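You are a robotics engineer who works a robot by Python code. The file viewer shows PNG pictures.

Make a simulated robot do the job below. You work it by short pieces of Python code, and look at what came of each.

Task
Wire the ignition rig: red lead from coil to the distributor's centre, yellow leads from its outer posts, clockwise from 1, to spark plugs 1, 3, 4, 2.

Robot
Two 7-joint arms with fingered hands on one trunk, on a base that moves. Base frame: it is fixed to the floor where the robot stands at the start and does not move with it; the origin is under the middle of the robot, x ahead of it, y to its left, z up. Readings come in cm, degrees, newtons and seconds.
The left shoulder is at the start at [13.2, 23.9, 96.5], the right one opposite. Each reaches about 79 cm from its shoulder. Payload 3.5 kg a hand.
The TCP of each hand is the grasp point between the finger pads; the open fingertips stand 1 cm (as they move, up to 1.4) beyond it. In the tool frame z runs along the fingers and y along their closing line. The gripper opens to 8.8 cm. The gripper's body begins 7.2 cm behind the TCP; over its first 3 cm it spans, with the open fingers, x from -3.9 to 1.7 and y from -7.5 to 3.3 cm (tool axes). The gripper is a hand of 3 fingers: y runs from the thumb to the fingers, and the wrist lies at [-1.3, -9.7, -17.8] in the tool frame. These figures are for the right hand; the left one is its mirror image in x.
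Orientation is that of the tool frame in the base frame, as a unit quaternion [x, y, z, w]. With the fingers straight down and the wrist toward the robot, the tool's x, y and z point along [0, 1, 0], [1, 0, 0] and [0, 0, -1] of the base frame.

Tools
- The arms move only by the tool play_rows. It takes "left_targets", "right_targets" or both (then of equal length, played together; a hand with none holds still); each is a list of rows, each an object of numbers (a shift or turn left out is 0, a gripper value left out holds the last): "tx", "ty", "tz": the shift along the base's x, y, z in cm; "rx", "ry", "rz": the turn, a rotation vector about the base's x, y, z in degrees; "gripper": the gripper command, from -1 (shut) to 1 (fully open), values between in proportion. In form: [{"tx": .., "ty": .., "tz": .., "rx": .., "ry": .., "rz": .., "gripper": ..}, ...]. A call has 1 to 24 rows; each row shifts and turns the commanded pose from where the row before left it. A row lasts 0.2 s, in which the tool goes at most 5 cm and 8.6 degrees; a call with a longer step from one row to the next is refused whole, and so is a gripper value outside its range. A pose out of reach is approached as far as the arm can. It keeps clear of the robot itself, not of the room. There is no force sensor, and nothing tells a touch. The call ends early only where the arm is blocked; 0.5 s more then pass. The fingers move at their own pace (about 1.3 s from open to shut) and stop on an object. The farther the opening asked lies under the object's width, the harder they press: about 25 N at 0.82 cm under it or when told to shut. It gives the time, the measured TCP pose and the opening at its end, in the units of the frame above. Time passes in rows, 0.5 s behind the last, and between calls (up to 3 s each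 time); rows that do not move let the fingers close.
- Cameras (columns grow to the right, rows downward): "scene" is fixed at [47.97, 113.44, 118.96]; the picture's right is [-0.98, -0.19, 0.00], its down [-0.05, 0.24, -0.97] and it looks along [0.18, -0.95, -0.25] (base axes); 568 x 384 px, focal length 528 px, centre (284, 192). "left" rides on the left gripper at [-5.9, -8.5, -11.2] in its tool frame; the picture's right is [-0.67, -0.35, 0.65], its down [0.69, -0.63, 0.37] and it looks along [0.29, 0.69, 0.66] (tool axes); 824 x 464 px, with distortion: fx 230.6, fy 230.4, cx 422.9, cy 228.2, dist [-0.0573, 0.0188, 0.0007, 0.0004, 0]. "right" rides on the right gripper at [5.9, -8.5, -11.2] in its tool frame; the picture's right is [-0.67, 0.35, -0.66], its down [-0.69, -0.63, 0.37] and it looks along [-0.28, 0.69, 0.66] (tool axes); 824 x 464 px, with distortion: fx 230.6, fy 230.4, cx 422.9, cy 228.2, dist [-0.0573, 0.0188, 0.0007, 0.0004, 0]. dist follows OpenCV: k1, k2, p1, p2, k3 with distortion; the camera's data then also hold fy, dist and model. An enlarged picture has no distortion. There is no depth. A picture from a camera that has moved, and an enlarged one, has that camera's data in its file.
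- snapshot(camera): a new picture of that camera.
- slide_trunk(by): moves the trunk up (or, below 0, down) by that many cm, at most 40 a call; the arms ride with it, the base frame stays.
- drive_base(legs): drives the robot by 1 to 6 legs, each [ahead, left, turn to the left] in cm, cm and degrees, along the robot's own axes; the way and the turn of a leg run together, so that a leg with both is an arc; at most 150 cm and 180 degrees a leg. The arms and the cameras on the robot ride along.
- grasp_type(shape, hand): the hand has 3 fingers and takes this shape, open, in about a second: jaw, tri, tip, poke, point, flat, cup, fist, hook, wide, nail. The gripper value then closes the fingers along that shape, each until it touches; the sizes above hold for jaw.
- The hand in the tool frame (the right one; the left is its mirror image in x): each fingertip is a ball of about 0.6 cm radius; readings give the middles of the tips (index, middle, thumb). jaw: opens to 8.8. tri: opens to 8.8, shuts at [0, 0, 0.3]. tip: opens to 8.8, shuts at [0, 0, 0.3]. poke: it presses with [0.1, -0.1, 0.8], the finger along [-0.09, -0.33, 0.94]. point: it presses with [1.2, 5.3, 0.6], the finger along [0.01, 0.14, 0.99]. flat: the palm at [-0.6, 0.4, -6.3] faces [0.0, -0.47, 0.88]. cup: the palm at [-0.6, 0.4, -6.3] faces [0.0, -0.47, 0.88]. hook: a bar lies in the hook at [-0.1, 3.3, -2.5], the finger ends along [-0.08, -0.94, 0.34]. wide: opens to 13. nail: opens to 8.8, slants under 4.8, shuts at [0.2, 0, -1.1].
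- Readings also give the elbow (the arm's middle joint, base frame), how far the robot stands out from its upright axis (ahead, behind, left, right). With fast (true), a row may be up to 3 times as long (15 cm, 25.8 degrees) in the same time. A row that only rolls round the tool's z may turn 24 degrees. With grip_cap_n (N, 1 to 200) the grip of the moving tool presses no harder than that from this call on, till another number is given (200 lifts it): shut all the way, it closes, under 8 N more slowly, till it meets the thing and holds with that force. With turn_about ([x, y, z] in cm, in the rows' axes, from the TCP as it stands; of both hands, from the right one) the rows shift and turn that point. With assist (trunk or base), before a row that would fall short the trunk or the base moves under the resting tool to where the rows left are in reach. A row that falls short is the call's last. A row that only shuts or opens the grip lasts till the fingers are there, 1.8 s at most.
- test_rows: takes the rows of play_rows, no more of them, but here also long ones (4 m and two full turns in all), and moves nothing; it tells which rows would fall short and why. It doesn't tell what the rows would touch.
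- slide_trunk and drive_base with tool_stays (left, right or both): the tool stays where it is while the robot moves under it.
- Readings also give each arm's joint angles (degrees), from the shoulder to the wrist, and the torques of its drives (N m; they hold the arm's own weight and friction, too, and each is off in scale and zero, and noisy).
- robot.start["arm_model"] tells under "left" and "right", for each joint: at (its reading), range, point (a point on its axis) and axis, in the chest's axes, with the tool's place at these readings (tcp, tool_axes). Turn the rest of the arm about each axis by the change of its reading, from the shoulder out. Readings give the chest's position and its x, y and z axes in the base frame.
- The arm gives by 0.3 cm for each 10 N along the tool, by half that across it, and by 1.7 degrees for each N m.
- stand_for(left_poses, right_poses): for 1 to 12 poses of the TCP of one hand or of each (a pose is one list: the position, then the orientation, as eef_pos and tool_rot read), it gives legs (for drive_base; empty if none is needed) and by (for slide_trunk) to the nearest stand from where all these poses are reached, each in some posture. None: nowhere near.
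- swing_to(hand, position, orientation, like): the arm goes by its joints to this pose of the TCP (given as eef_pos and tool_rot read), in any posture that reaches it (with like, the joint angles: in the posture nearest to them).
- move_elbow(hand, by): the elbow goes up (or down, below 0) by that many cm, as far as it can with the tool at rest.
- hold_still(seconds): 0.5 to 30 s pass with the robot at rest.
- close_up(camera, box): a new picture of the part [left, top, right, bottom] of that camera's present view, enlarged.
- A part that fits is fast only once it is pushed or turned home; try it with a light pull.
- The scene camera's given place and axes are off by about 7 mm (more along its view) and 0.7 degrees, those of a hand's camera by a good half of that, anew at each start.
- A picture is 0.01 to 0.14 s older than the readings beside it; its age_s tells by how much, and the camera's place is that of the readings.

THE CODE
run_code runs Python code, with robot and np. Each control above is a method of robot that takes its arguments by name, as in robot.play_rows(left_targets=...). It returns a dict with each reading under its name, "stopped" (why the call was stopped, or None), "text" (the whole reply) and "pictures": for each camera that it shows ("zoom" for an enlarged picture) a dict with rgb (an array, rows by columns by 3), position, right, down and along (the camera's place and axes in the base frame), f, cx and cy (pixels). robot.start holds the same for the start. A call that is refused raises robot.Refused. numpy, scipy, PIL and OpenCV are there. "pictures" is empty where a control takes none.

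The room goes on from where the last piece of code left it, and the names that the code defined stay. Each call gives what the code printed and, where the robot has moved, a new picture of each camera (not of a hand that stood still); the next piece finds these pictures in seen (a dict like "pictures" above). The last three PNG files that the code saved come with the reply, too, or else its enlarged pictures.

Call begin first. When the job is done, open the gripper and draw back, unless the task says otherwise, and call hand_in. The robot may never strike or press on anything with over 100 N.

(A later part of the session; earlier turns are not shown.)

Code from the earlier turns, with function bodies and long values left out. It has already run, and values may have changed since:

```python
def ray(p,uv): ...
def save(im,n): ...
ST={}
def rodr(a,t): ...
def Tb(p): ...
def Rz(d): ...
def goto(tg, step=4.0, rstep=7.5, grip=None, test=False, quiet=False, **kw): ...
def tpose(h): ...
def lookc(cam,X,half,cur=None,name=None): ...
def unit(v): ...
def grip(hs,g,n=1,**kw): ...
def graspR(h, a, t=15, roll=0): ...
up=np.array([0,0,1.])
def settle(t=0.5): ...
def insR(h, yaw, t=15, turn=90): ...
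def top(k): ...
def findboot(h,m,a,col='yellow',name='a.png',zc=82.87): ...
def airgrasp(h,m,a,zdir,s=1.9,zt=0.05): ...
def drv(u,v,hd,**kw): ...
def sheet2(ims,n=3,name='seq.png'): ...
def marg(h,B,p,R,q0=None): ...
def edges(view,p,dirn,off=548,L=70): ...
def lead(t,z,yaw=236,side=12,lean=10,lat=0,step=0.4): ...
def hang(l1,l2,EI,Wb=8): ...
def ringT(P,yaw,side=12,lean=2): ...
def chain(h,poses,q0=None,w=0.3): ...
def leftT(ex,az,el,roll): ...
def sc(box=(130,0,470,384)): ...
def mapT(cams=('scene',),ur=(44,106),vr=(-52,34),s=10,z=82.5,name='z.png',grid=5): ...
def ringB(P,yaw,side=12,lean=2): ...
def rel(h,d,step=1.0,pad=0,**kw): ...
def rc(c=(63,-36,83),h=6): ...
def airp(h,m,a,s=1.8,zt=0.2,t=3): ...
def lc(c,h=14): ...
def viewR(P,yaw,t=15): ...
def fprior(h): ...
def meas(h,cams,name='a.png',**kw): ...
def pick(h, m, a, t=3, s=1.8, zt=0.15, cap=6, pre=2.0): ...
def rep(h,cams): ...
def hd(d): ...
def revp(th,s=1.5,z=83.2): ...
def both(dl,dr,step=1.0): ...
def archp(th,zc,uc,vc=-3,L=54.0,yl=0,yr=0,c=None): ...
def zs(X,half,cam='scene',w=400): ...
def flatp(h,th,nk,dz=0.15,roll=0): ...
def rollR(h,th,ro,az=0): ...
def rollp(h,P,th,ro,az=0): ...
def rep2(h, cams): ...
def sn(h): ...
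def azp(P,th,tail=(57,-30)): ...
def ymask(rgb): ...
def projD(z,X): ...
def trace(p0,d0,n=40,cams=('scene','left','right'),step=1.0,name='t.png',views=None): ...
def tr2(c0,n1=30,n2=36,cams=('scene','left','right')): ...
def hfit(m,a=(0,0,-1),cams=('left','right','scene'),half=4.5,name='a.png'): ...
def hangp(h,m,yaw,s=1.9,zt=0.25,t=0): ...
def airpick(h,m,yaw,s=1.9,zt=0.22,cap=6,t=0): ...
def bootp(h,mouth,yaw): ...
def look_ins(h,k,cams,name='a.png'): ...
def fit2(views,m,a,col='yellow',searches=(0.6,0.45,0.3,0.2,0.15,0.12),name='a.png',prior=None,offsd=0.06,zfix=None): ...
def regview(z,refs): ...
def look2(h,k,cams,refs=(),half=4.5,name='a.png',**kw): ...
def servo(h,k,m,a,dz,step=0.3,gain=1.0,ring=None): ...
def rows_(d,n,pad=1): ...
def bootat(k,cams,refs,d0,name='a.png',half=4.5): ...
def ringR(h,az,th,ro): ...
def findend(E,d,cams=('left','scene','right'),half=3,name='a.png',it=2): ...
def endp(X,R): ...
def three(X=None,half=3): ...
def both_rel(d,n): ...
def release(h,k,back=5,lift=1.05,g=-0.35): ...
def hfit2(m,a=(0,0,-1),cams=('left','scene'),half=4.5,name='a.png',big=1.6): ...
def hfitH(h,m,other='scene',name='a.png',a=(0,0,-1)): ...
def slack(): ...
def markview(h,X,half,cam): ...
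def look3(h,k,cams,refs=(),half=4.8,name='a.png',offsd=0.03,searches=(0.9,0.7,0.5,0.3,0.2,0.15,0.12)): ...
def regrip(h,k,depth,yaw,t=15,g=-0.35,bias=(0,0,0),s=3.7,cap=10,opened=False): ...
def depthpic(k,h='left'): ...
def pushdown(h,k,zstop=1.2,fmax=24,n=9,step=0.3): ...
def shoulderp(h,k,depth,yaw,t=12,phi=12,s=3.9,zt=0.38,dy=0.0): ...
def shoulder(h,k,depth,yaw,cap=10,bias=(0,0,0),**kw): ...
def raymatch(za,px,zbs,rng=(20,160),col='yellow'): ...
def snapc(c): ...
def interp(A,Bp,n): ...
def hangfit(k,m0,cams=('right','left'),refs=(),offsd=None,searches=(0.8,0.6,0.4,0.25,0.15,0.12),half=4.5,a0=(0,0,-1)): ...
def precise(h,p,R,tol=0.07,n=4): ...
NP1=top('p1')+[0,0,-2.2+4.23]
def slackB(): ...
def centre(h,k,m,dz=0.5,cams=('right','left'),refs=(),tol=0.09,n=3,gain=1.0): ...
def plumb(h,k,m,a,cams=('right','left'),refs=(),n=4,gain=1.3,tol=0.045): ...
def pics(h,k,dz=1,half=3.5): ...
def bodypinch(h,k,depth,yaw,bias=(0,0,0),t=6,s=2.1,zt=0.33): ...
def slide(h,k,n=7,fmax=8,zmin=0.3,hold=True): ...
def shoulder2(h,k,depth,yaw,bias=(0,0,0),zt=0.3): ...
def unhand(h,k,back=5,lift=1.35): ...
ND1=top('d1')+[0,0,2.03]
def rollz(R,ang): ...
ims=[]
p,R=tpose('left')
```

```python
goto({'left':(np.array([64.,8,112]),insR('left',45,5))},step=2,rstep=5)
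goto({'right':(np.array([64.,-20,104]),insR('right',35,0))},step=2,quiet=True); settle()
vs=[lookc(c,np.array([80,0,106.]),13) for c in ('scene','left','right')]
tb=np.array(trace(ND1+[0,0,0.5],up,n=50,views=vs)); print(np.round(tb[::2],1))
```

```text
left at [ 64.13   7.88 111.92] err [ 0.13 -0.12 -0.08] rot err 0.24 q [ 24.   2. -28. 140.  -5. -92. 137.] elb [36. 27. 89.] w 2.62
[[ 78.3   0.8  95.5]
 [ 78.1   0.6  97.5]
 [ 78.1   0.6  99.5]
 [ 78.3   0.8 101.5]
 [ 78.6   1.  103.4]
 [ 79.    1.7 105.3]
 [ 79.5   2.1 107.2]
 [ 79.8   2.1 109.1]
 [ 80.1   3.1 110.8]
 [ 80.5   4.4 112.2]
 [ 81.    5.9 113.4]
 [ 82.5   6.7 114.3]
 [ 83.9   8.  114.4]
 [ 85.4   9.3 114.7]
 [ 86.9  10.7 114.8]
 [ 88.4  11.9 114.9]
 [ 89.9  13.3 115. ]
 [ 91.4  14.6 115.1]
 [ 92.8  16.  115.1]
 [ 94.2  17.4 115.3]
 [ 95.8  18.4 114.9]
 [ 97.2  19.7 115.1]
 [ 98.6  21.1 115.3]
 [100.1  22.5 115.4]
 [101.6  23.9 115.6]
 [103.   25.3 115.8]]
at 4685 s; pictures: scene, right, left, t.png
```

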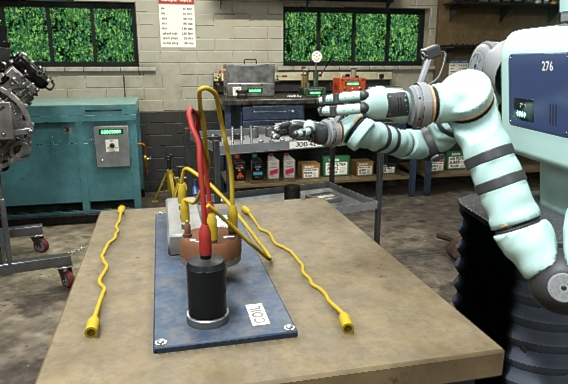

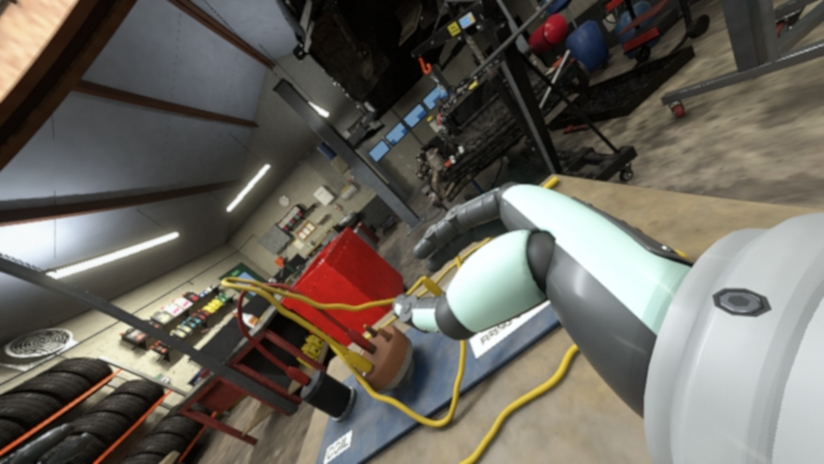

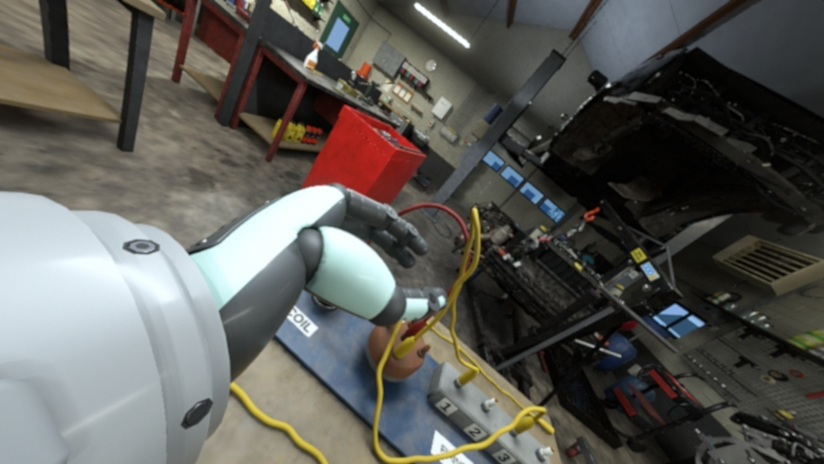

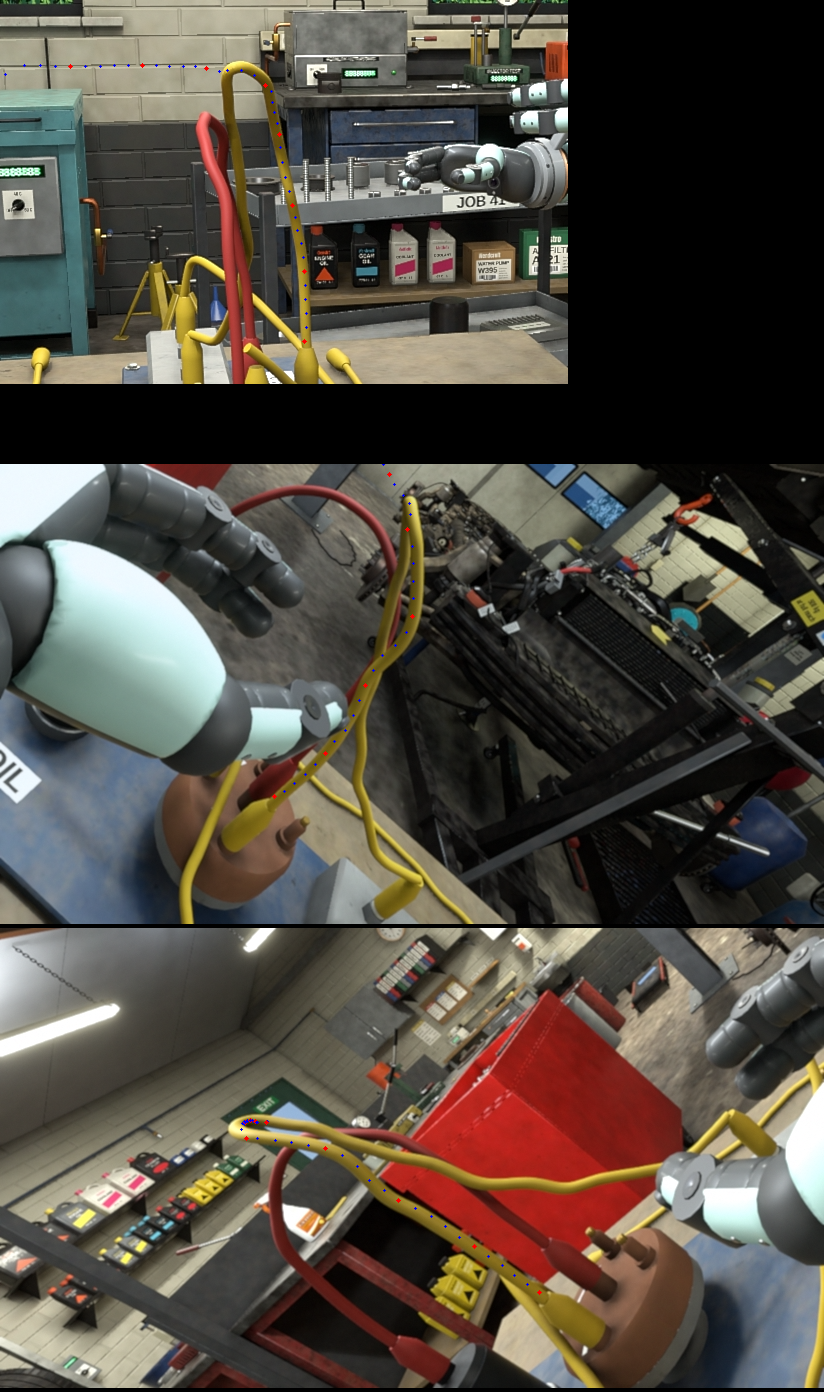

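```python
Pc=np.array([79.65,2.15,108.3]); ac=unit([-0.18,-0.1,-1])
zdir=np.array([np.sin(np.radians(38)),-np.cos(np.radians(38)),0])
p,R=airgrasp('left',Pc,ac,zdir,s=0,zt=0.2)
grip('left',-0.5,1)
goto({'left':(p-4*R[:,2],R)},step=1.5,rstep=4); goto({'left':(p-1.2*R[:,2],R)},step=0.6,quiet=True); settle()
ims=[]
for c in ('left','scene','right'): markview('left',Pc,3.5,c)
sheet2(ims,3)
```

```text
left at [ 76.94   5.39 108.4 ] err [-0.15 -0.09 -0.03] rot err 0.43 q [ 35.  10. -18. 113.   7. -70. 146.] elb [42. 30. 92.] w 2.23
at 4690 s; pictures: scene, left, seq.png
```

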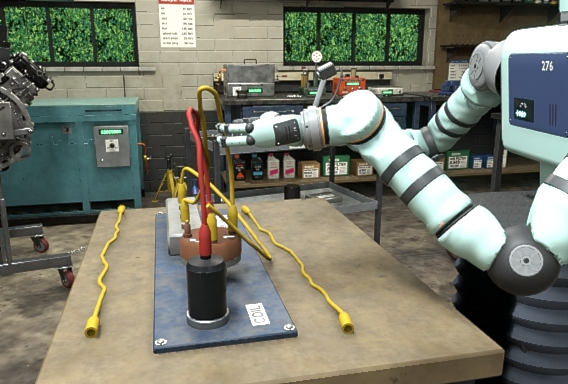

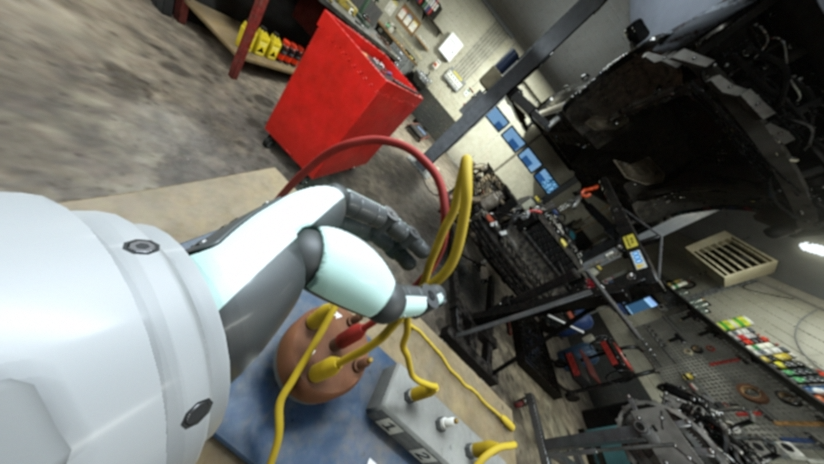

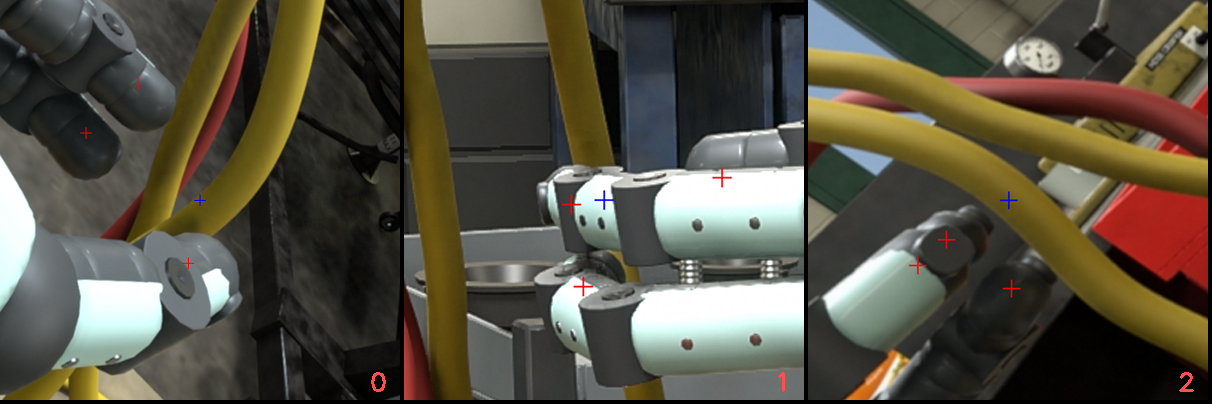

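```python
precise('left',p+0.2*R[:,2],R,tol=0.12,n=2)
grip('left',-0.65,1,grip_cap_n=6); grip('left',-1,3); print(ST['left_fingertips'])
ims=[]; sn('left')
R1=insR('left',38,0)
for P,ang in [([76,0.8,108.2],5),([72,0.5,106.3],20),([68.5,0.5,102.5],33)]:
    goto({'left':(np.array(P,float),rollz(R1,ang))},step=0.5,rstep=2,quiet=True); print(np.linalg.norm(tpose('left')[0]-ND1).round(1),ST['left_fingertips'],Tb(ST['left_elbow']).round())
sn('left'); zs([76,-3,98],11,'scene'); zs([76,-3,98],11,'right'); sheet2(ims,2)
```

```text
err [-0.11 -0.12  0.11]
[[-0.61, 0.39, 0.39], [0.91, 0.42, 0.53], [0.03, -1.12, 0.41]]
13.3 [[-0.61, 0.54, 0.4], [0.97, 0.39, 0.54], [-0.13, -1.09, 0.41]] [42. 29. 92.]
13.0 [[-0.61, 0.54, 0.4], [0.97, 0.39, 0.54], [-0.13, -1.09, 0.41]] [40. 32. 91.]
12.3 [[-0.61, 0.54, 0.4], [1.01, 0.5, 0.47], [-0.13, -1.09, 0.41]] [37. 34. 89.]
at 4701 s; pictures: scene, left, seq.png
```

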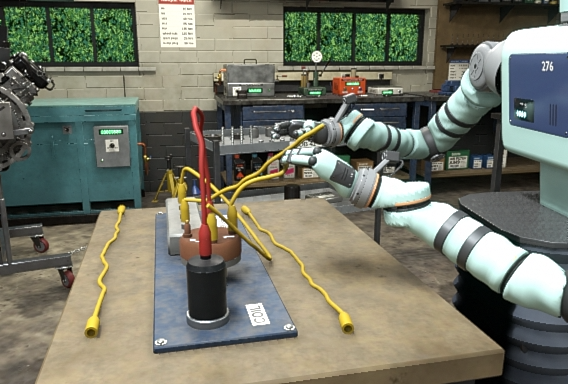

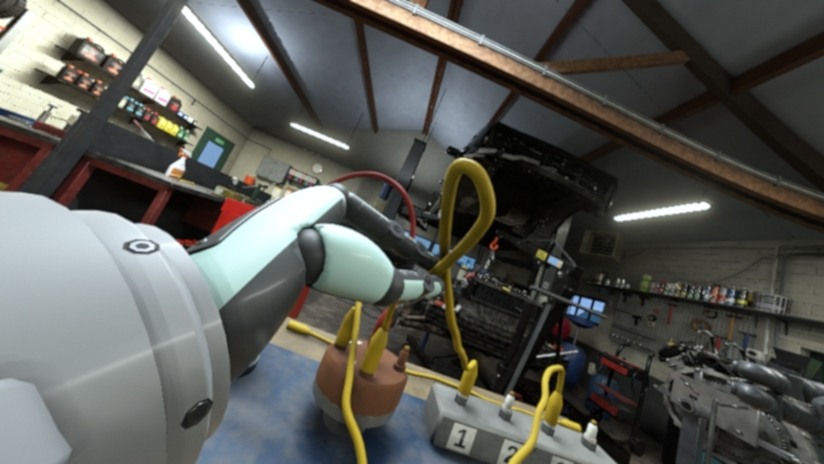

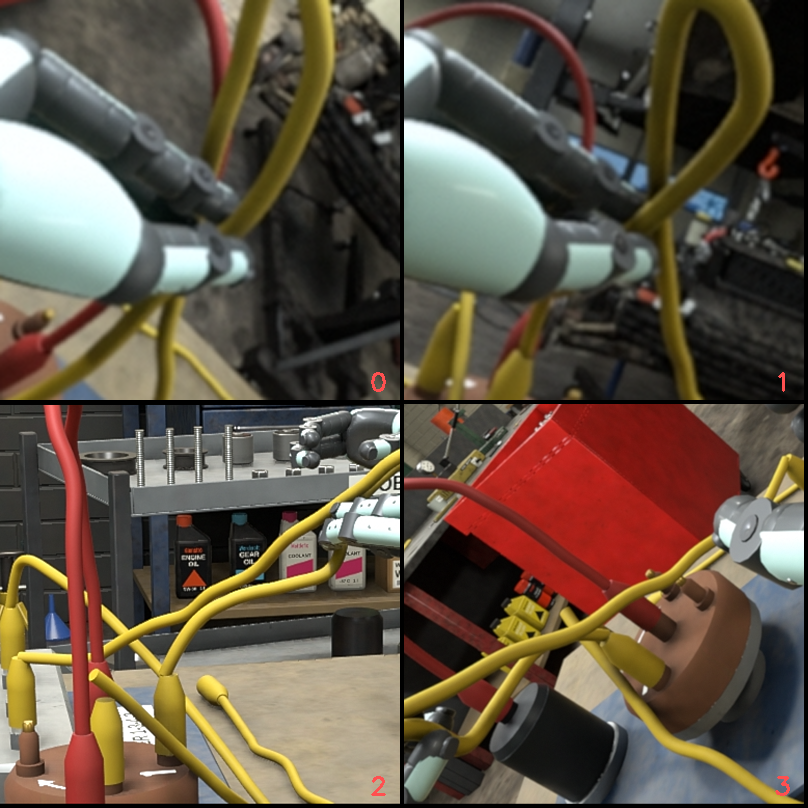

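```python
grip('right',-0.9,2)
Rr=insR('right',8,10)
goto({'right':(np.array([73,-9,106.]),Rr)},step=1.5,rstep=4)
goto({'right':(np.array([74.8,2.2,104.]),Rr)},step=0.8,quiet=True)
rel('right',[0,0,-2.8],step=0.5,pad=2)
ims=[]; zs([74,1,99],7,'scene'); zs([74,1,99],7,'left'); zs([74,1,99],7,'right'); sheet2(ims,3); print(tpose('right')[0])
```

```text
right at [ 72.86  -9.02 106.02] err [-0.14 -0.02  0.02] rot err 0.56 q [ 68.  63. -69.  98.  41.   5. 122.] elb [ 38. -42. 114.] w 0.29
[ 74.96   2.14 101.3 ]
at 4711 s; pictures: scene, right, seq.png
```

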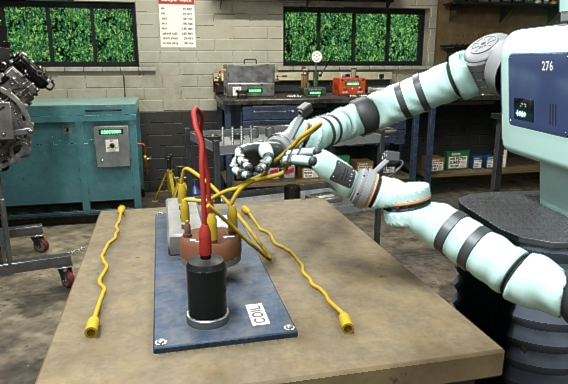

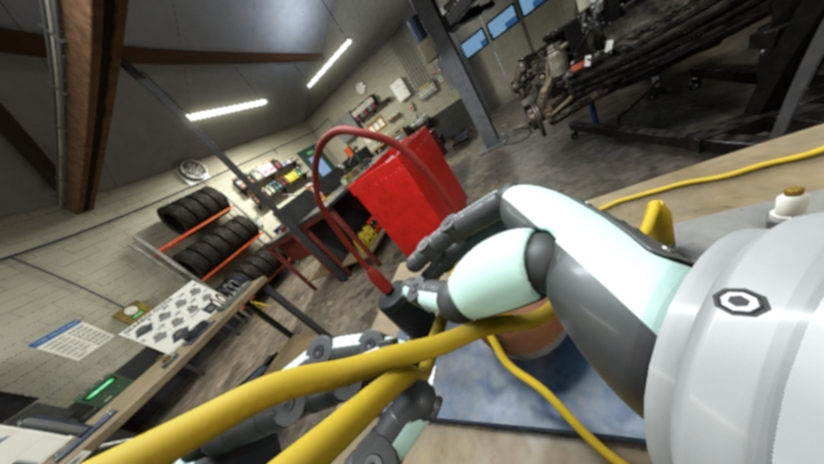

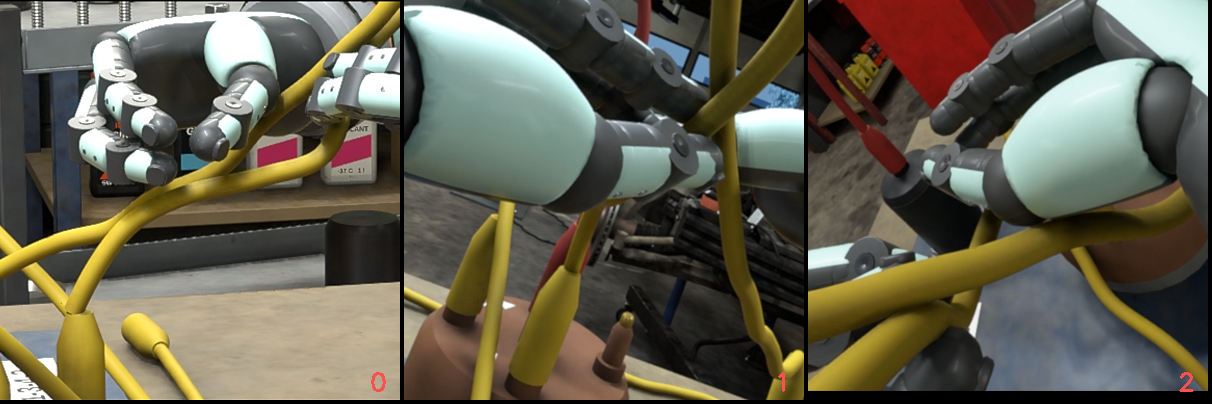

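```python
rel('right',[0,0.8,-1.0],step=0.4,pad=1)
for g in (-0.85,-0.5): grip('left',g,2)
p,R=tpose('left'); goto({'left':(p-5*R[:,2]+[-2,1,2],R)},step=1,quiet=True)
goto({'left':(np.array([62.,14,108]),insR('left',45,10))},step=2,rstep=5,quiet=True)
ims=[]; zs([73,1,96],9,'scene')
for d in ([-0.3,0,-2.2],[-0.4,0,-2.0]):
    rel('right',d,step=0.4,pad=2); zs([73,1,96],9,'scene')
zs([75,1,95],6,'left'); zs([75,1,95],7,'right'); sheet2(ims,3); print(tpose('right')[0])
```

```text
!! ['left hand out of reach, approached as far as the arm can: row 7 (row 7: joint 4 at its end (1 is at the shoulder); short by 0.9 cm and 4.0 degrees)']
STOPPED short
[74.14  2.98 96.3 ]
at 4724 s; pictures: scene, right, left, seq.png
```

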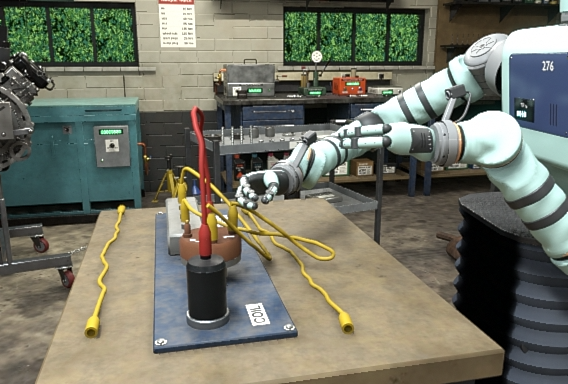

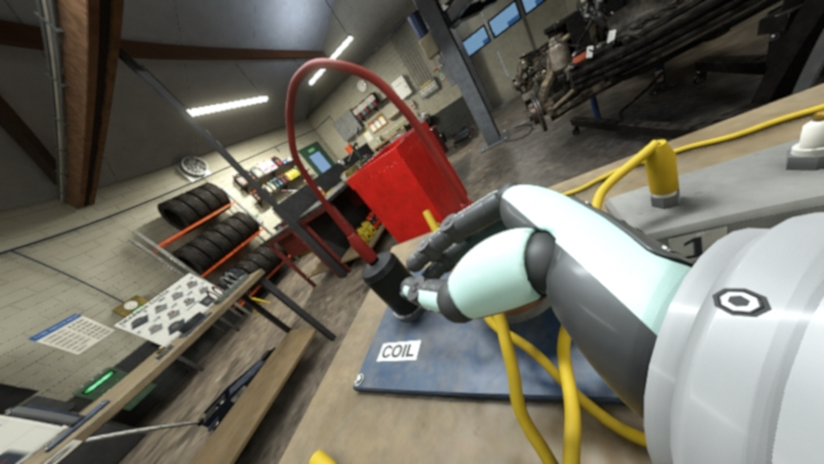

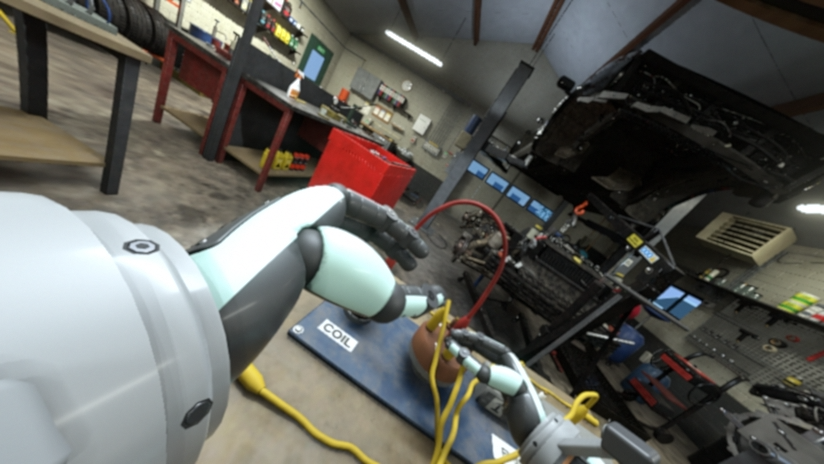

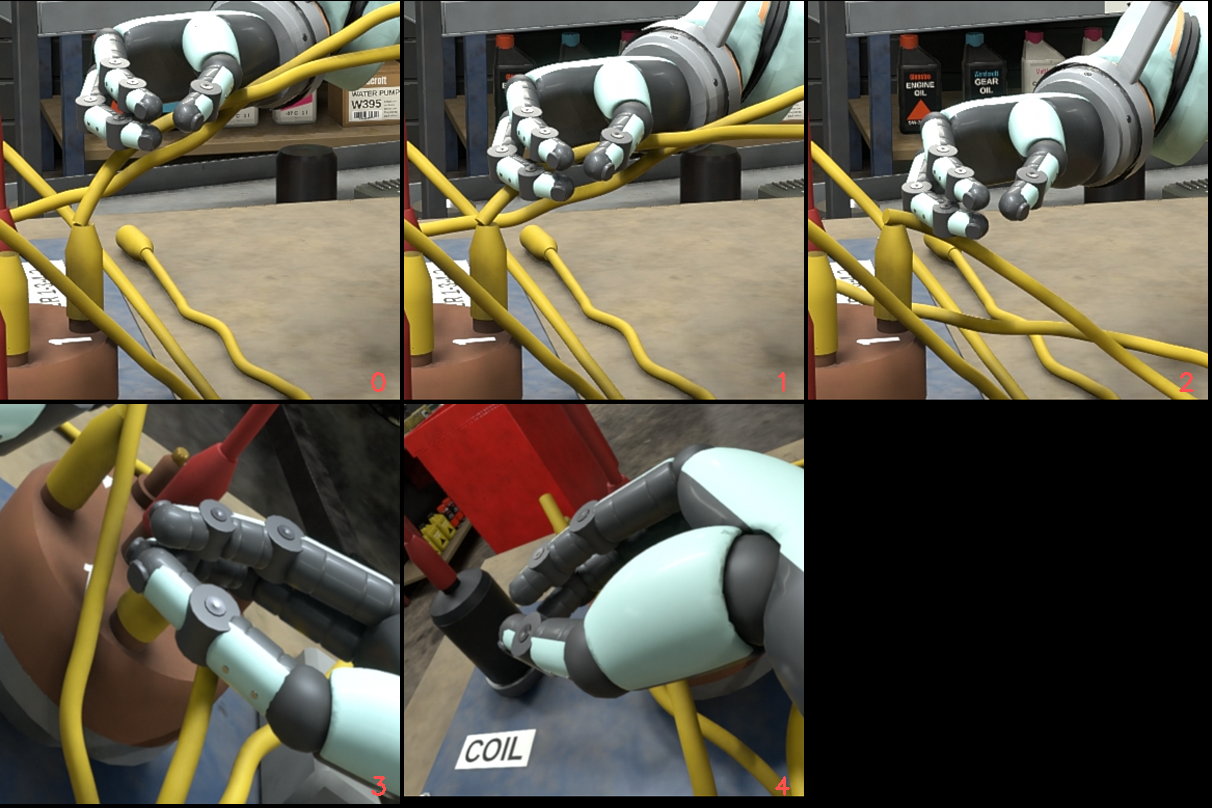

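```python
ims=[]
robot.hold_still(seconds=2)
for d in ([0,0,1.5],[0,0,2],[0,0,3]):
    rel('right',d,step=0.4,pad=4); zs([73,1,96],9,'scene')
zs([75,1,95],6,'left'); zs([77,-3,94],10,'right'); sheet2(ims,3); print(tpose('right')[0])
```

```text
[ 74.14   3.08 102.65]
at 4733 s; pictures: scene, right, seq.png
```

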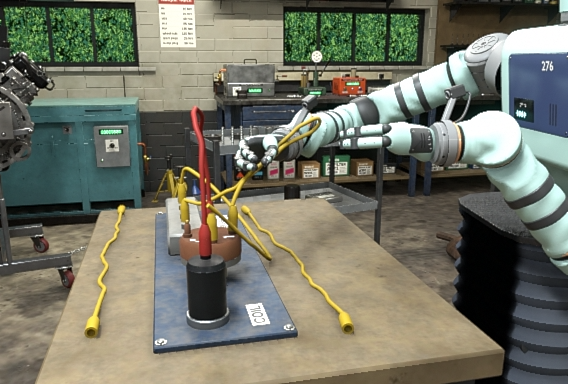

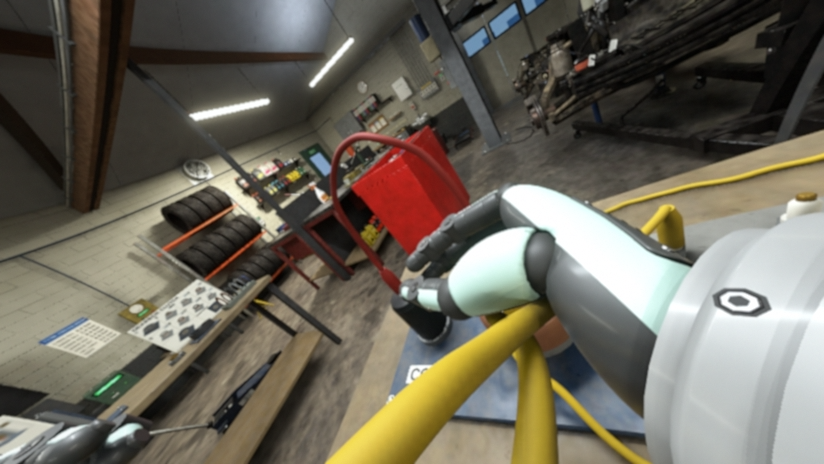

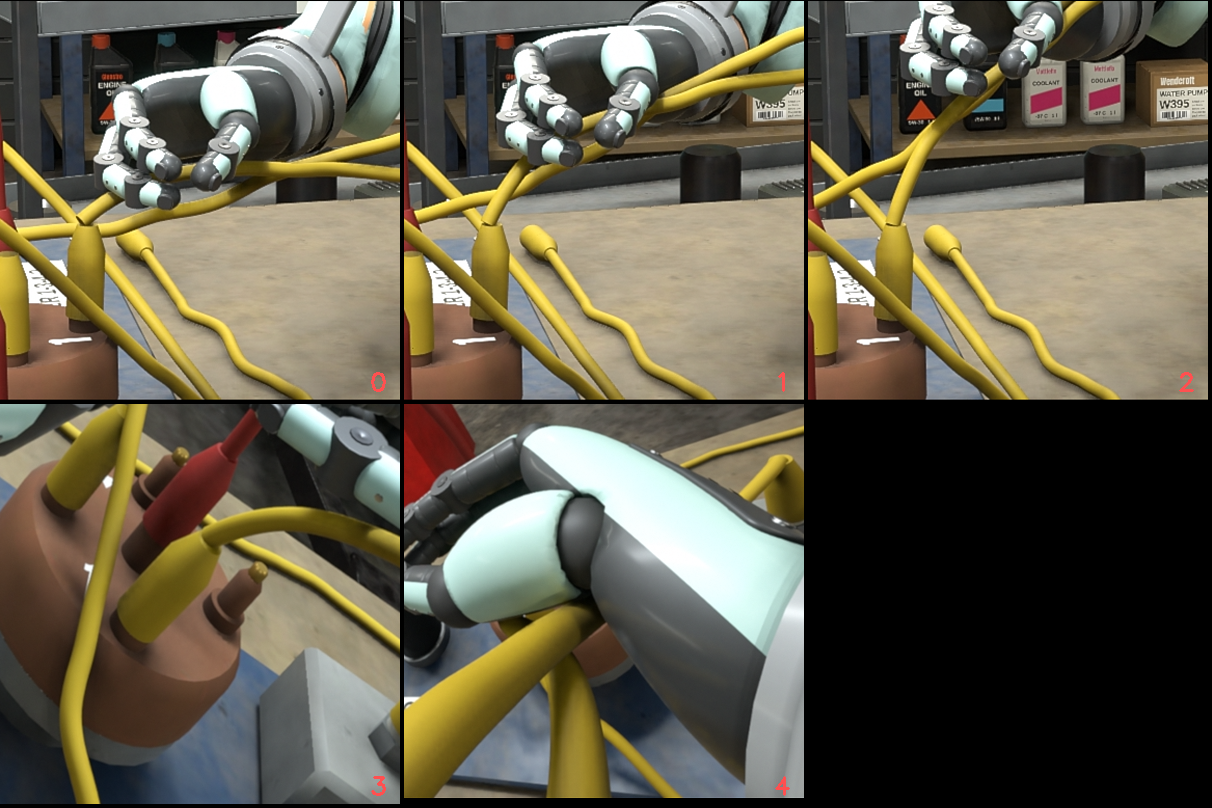

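```python
ims=[]
for d in ([2,0,3],[1.5,-1,3]):
    rel('right',d,step=0.4,pad=4); zs([75,1,103],13,'scene'); zs([77,-3,101],12,'left')
sheet2(ims,2); print(tpose('right')[0])
```

```text
[ 77.68   2.   108.66]
at 4739 s; pictures: scene, right, seq.png
```

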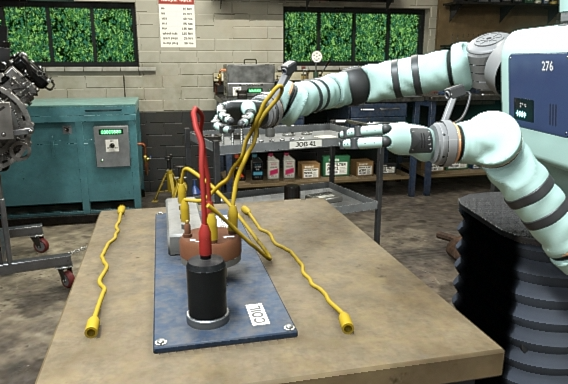

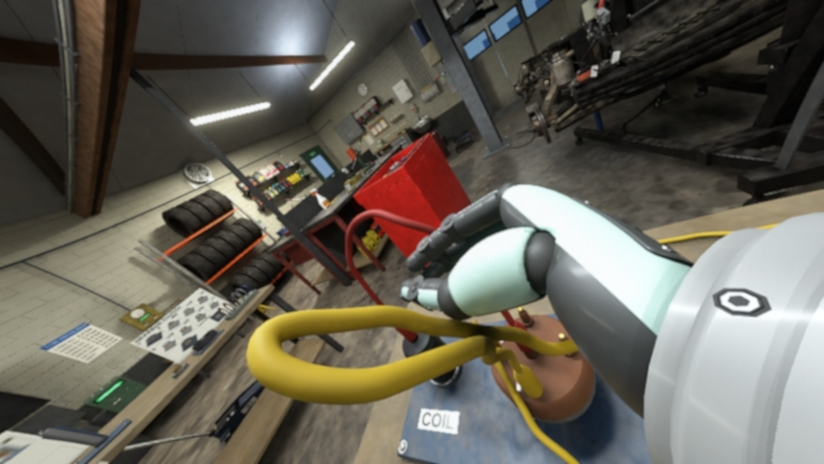

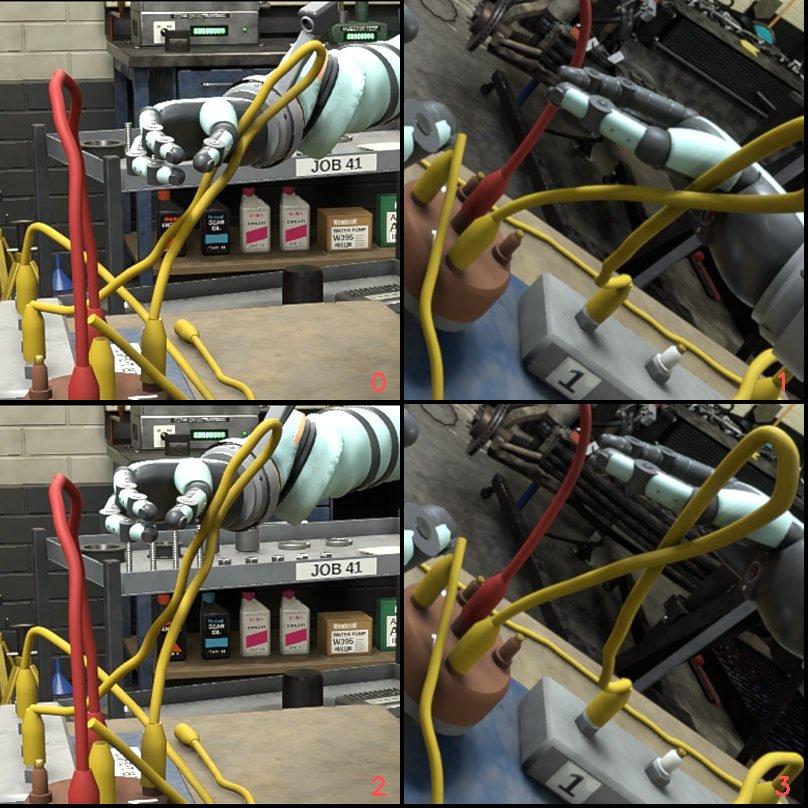

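```python
ims=[]
goto({'right':(np.array([74.1,3.0,102.6]),Rr)},step=0.6,quiet=True)
goto({'right':(np.array([73.6,3.0,97.]),Rr)},step=0.5,quiet=True); zs([73,1,96],9,'scene')
goto({'right':(np.array([73.0,3.0,95.2]),Rr)},step=0.3,quiet=True); zs([73,1,96],9,'scene')
robot.hold_still(seconds=4)
goto({'right':(np.array([74.1,3.0,102.6]),Rr)},step=0.4,quiet=True); zs([75,1,100],13,'scene')
goto({'right':(np.array([77.5,1.0,109.]),Rr)},step=0.5,quiet=True); robot.hold_still(seconds=1); zs([75,1,100],13,'scene'); zs([77,-3,101],12,'left'); zs([77,-3,96],10,'right')
sheet2(ims,3)
```

```text
at 4759 s; pictures: scene, right, seq.png
```

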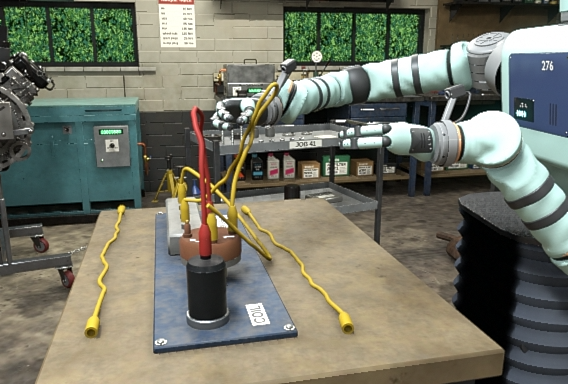

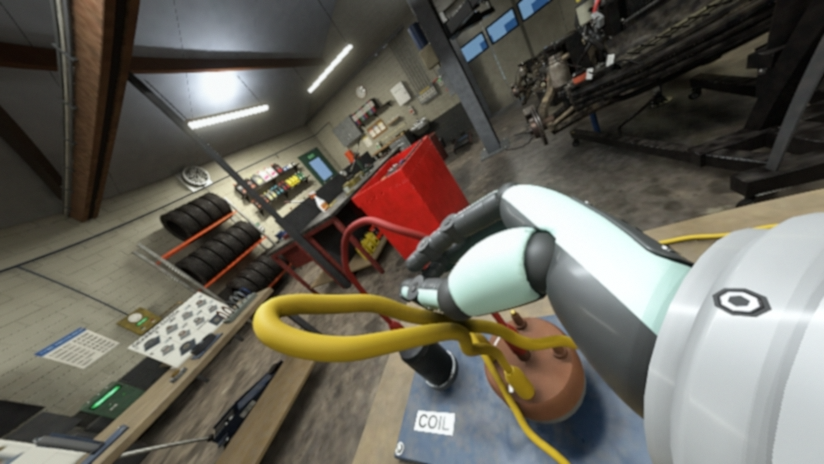

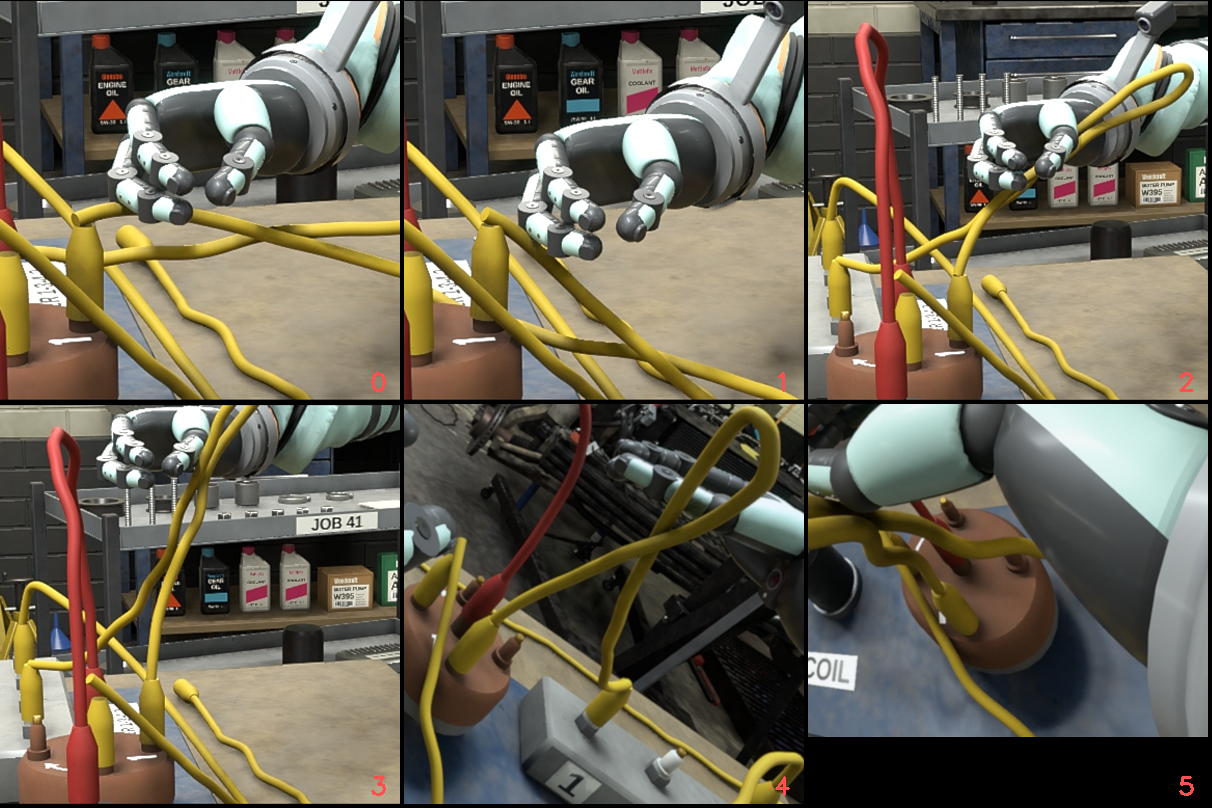

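```python
ims=[]
goto({'right':(np.array([80,-2.5,111.]),Rr)},step=0.5,quiet=True); zs([78,1,105],13,'scene')
goto({'right':(np.array([81,-8,112.]),Rr)},step=0.5,quiet=True); zs([78,1,105],13,'scene')
goto({'right':(np.array([72,-20,112.]),insR('right',25,15))},step=1.5,quiet=True); robot.hold_still(seconds=1); zs([78,1,105],13,'scene')
zs([81,-3,100],11,'left'); zs([81,-3,100],11,'right')
sheet2(ims,3)
```

```text
at 4768 s; pictures: scene, right, seq.png
```

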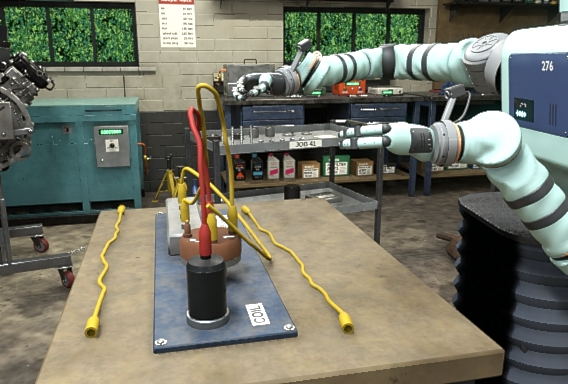

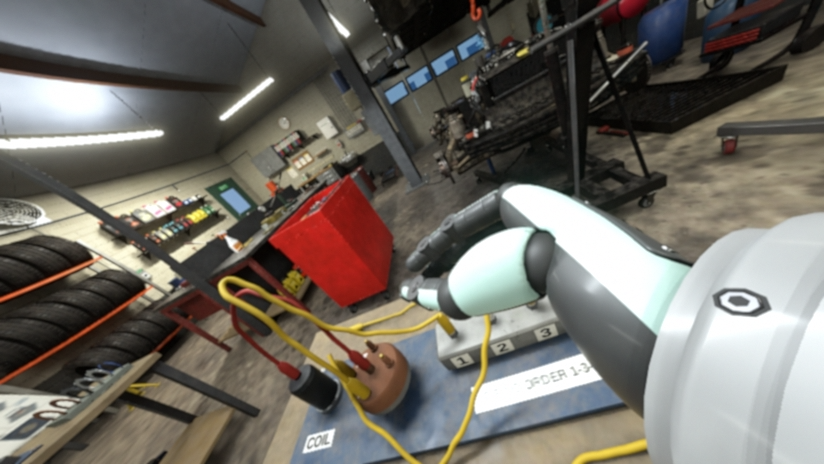

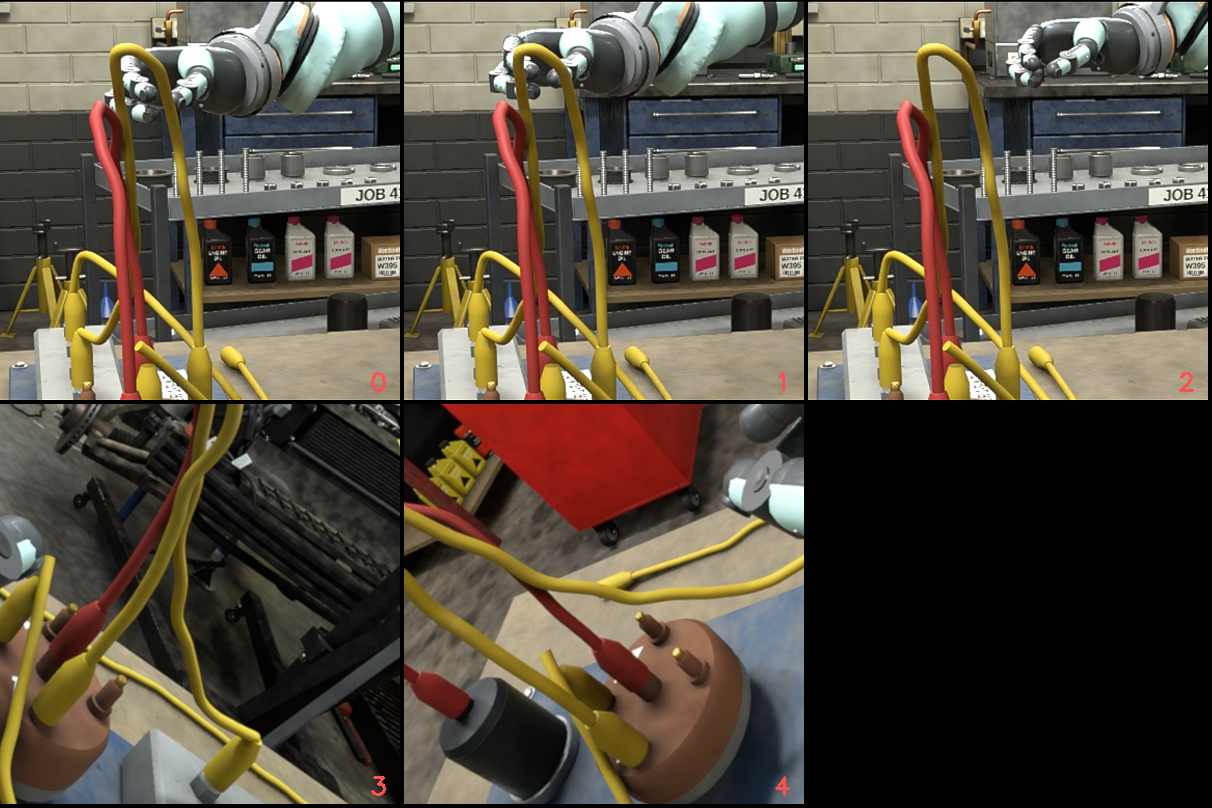

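```python
vs=[lookc(c,np.array([82,-5,100.]),11) for c in ('left','right')]
tBl=np.array(trace(NP1+[-0.5,0.6,0.1],unit([-0.6,0.8,0.1]),n=26,views=vs,name=None)); print(np.round(tBl[::2],1))
def insB(h,yaw,t=0,turn=90): return Rz(180)@insR(h,yaw,t,turn)
def hangB(h,m,yaw,s=2.1,zt=0.33,t=6):
    R=insB(h,yaw,t); return np.array(m)+s*up-zt*R[:,2],R
qLs=[38,10,-21,100,7,-50,120]; qRs=[70,40,-50,90,90,-110,130]
for B_ in [(146,8,188),(146,0,180),(140,8,188),(150,-5,180),(146,15,195)]:
    print(B_)
    print('  dR',marg('left',B_,*hangB('left',top('dR'),52),qLs),' p2',marg('left',B_,*hangB('left',top('p2'),65),qLs))
    for ro in (0,25,50):
        R=Rz(180)@rollR('right',-10,ro,0)
        print('  R ro',ro,marg('right',B_,np.array([83,-8,127.]),R,qRs),marg('right',B_,np.array([85,-15,116.]),R,qRs))
zl,zr=snapc('left'),snapc('right'); save(np.vstack([zl['rgb'],zr['rgb']]),'a.png')
```

```text
[[ 85.  -12.6  92.9]
 [ 84.3 -10.7  93.2]
 [ 84.   -8.8  93.5]
 [ 83.7  -7.1  94.5]
 [ 83.2  -5.7  95.8]
 [ 82.8  -4.2  97.1]
 [ 82.5  -2.8  98.4]
 [ 82.3  -1.8 100.1]
 [ 82.1  -0.5 101.7]
 [ 82.3   0.6 103.3]
 [ 82.6   1.3 105.2]
 [ 82.6   2.  107. ]
 [ 82.6   2.8 108.8]
 [ 82.8   3.6 110.6]]
(146, 8, 188)
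  dR ([29, -13, -4, 84, -18, -25, 107], np.float64(0.0), 10)  p2 ([21, -6, 8, 93, -6, -24, 96], np.float64(0.0), 17)
  R ro 0 ([123, 5, -41, 23, 71, -115, 79], np.float64(5.8), 21) ([116, -5, -48, 23, 69, -107, 86], np.float64(5.5), 18)
  R ro 25 ([120, 8, -61, 40, 70, -103, 87], np.float64(0.0), 31) ([115, -7, -65, 28, 61, -95, 92], np.float64(0.0), 16)
  R ro 50 ([97, 8, -43, 69, 24, -105, 86], np.float64(0.0), 31) ([92, -6, -50, 56, 12, -100, 96], np.float64(0.0), 17)
(146, 0, 180)
  dR ([27, -18, -3, 86, -38, -27, 122], np.float64(0.0), 5)  p2 ([16, -13, 8, 100, -25, -26, 110], np.float64(0.0), 10)
  R ro 0 ([123, 3, -37, 23, 71, -114, 72], np.float64(4.0), 21) ([116, -7, -45, 23, 70, -106, 79], np.float64(3.0), 16)
  R ro 25 ([118, 15, -63, 54, 75, -101, 87], np.float64(0.0), 38) ([111, 3, -67, 52, 66, -100, 98], np.float64(0.0), 26)
  R ro 50 ([95, 12, -44, 78, 28, -102, 84], np.float64(0.0), 35) ([86, -2, -49, 70, 11, -99, 90], np.float64(0.0), 21)
(140, 8, 188)
  dR ([18, -11, -12, 98, -16, -30, 108], np.float64(0.0), 12)  p2 ([10, -5, 4, 106, -3, -27, 97], np.float64(0.0), 18)
  R ro 0 ([124, 1, -34, 24, 76, -126, 87], np.float64(1.9), 22) ([117, -9, -45, 24, 75, -117, 93], np.float64(2.0), 14)
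  R ro 25 ([127, 17, -77, 62, 92, -111, 106], np.float64(0.0), 40) ([118, 2, -77, 54, 81, -110, 113], np.float64(0.0), 25)
  R ro 50 ([90, 0, -35, 82, 18, -118, 83], np.float64(0.0), 23) ([83, -11, -44, 70, 5, -112, 92], np.float64(0.0), 12)
(150, -5, 180)
  dR ([39, -22, 4, 68, -63, -23, 141], np.float64(0.6), 1)  p2 ([25, -19, 11, 88, -45, -22, 120], np.float64(0.0), 4)
  R ro 0 ([120, 9, -39, 23, 70, -109, 65], np.float64(4.6), 21) ([113, -1, -45, 23, 68, -102, 72], np.float64(2.9), 21)
  R ro 25 ([114, 19, -58, 52, 69, -96, 77], np.float64(0.0), 42) ([106, 9, -63, 54, 60, -96, 90], np.float64(0.0), 32)
  R ro 50 ([94, 19, -44, 77, 28, -92, 79], np.float64(0.0), 42) ([83, 4, -46, 73, 9, -91, 84], np.float64(0.0), 27)
(146, 15, 195)
  dR ([34, -7, -6, 78, -1, -22, 96], np.float64(0.0), 16)  p2 ([28, 0, 7, 83, 10, -21, 86], np.float64(0.0), 23)
  R ro 0 ([122, 6, -45, 23, 70, -116, 84], np.float64(7.9), 21) ([115, -3, -52, 23, 67, -108, 91], np.float64(8.1), 20)
  R ro 25 ([127, -6, -55, 4, 58, -88, 73], np.float64(0.6), 2) ([114, -8, -63, 23, 55, -95, 94], np.float64(2.7), 15)
  R ro 50 ([101, 5, -45, 57, 22, -104, 89], np.float64(0.0), 28) ([102, -10, -58, 34, 19, -94, 102], np.float64(0.0), 13)
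at 4768 s; pictures: a.png
```

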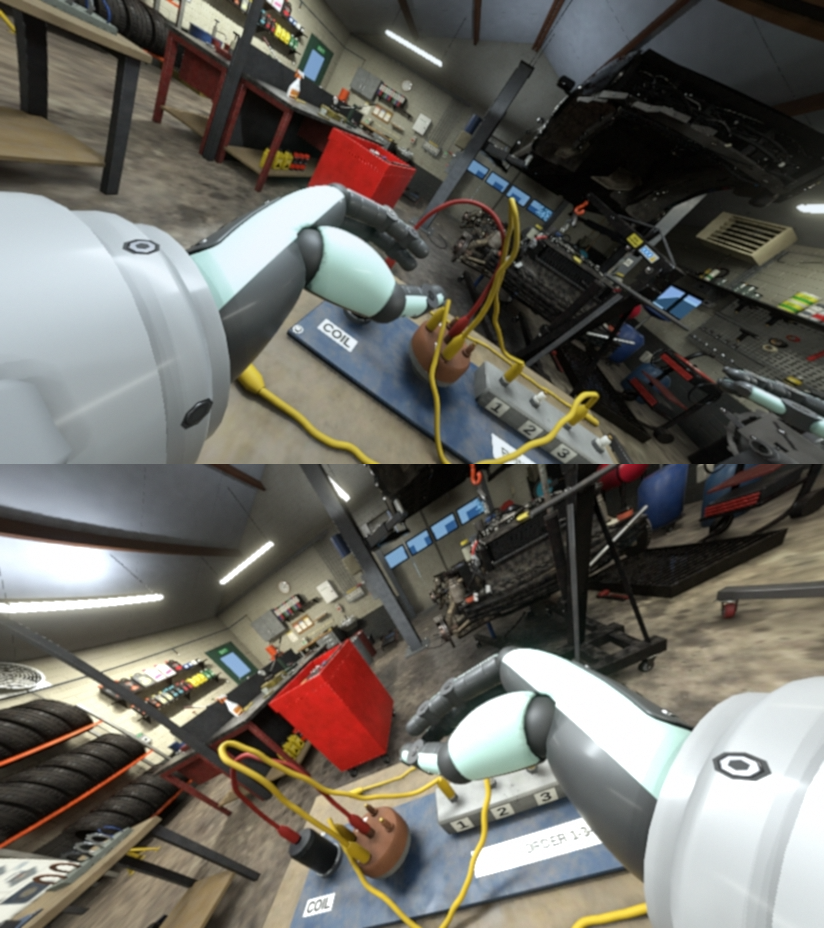

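```python
def floorpt(z,px,zz=0):
    o,r=ray(z,np.array(px,float)); t=(zz-o[2])/r[2]; return np.round(Tb(o+t*r)[:2])
print('chest wheels',floorpt(zr,(352,773-464),2),floorpt(zr,(388,761-464),2),floorpt(zr,(395,717-464),2))
print('crane',floorpt(zr,(645,670-464)),floorpt(zr,(665,650-464)),'stand wheel',floorpt(zr,(728,616-464)),'post',floorpt(zr,(418,648-464)))
print('table leg',floorpt(zl,(110,192)),'red bench leg',floorpt(zl,(260,190)),'pole',floorpt(zl,(210,157)))
zsn=snapc('scene'); print('stand wheels',floorpt(zsn,(68,289)),floorpt(zsn,(42,253)))
```

```text
chest wheels [207. 109.] [203.  69.] [266.  68.]
crane [ 187. -124.] [ 196. -145.] stand wheel [ 203. -187.] post [455.  38.]
table leg [140. 181.] red bench leg [235. 176.] pole [230. 236.]
stand wheels [ 142. -194.] [ 166. -255.]
at 4768 s; pictures: none, as the robot has not moved
```

```python
drv(6,8,0)
print(np.round(ST['left_joint angles']),tpose('left')[0],tpose('right')[0])
grip('left',-0.35,1)
RA=graspR('left',[0,1,0],0)
chain('left',[(np.array([60,22,102.]),insR('left',15,5,45)),(np.array([66,22,90.]),RA)])
goto({'left':(np.array([60,22,102.]),insR('left',15,5,45))},step=3)
goto({'left':(np.array([66,22,90.]),RA)},step=2); settle()
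mA,aA=findboot('left',[66,24,82.87],[0,1,0])
```

```text
base [6.4 7.6 0. ] None
[  2.  -5. -21. 144.  -9. -61. 105.] [ 50.98  19.61 107.31] [ 65.29 -10.78 111.98]
[ 60.  22. 102.] [40, 44, -18, 118, 68, -89, 103] 0.0 m 26
[66. 22. 90.] [63, 42, -54, 91, 63, -87, 84] 0.0 m 53
left at [ 59.84  22.01 101.74] err [-0.16  0.01 -0.26] rot err 0.35 q [  36.   28.   -7.  118.   68. -103.   96.] elb [30. 44. 95.] w 2.77
left at [66.23 22.03 90.14] err [0.23 0.03 0.14] rot err 0.31 q [  50.   27.  -28.   90.   52. -101.   71.] elb [35. 40. 99.] w 2.77
mouth [65.69 23.08 82.88] axis [0.175, 0.985, -0.002] n [80] med 0.005 sd [0.009, 0.009, 0.015, 0.003, 0.006] 
  on table [65.7  23.08 82.87]
at 4775 s; pictures: scene, right, left, a.png
```

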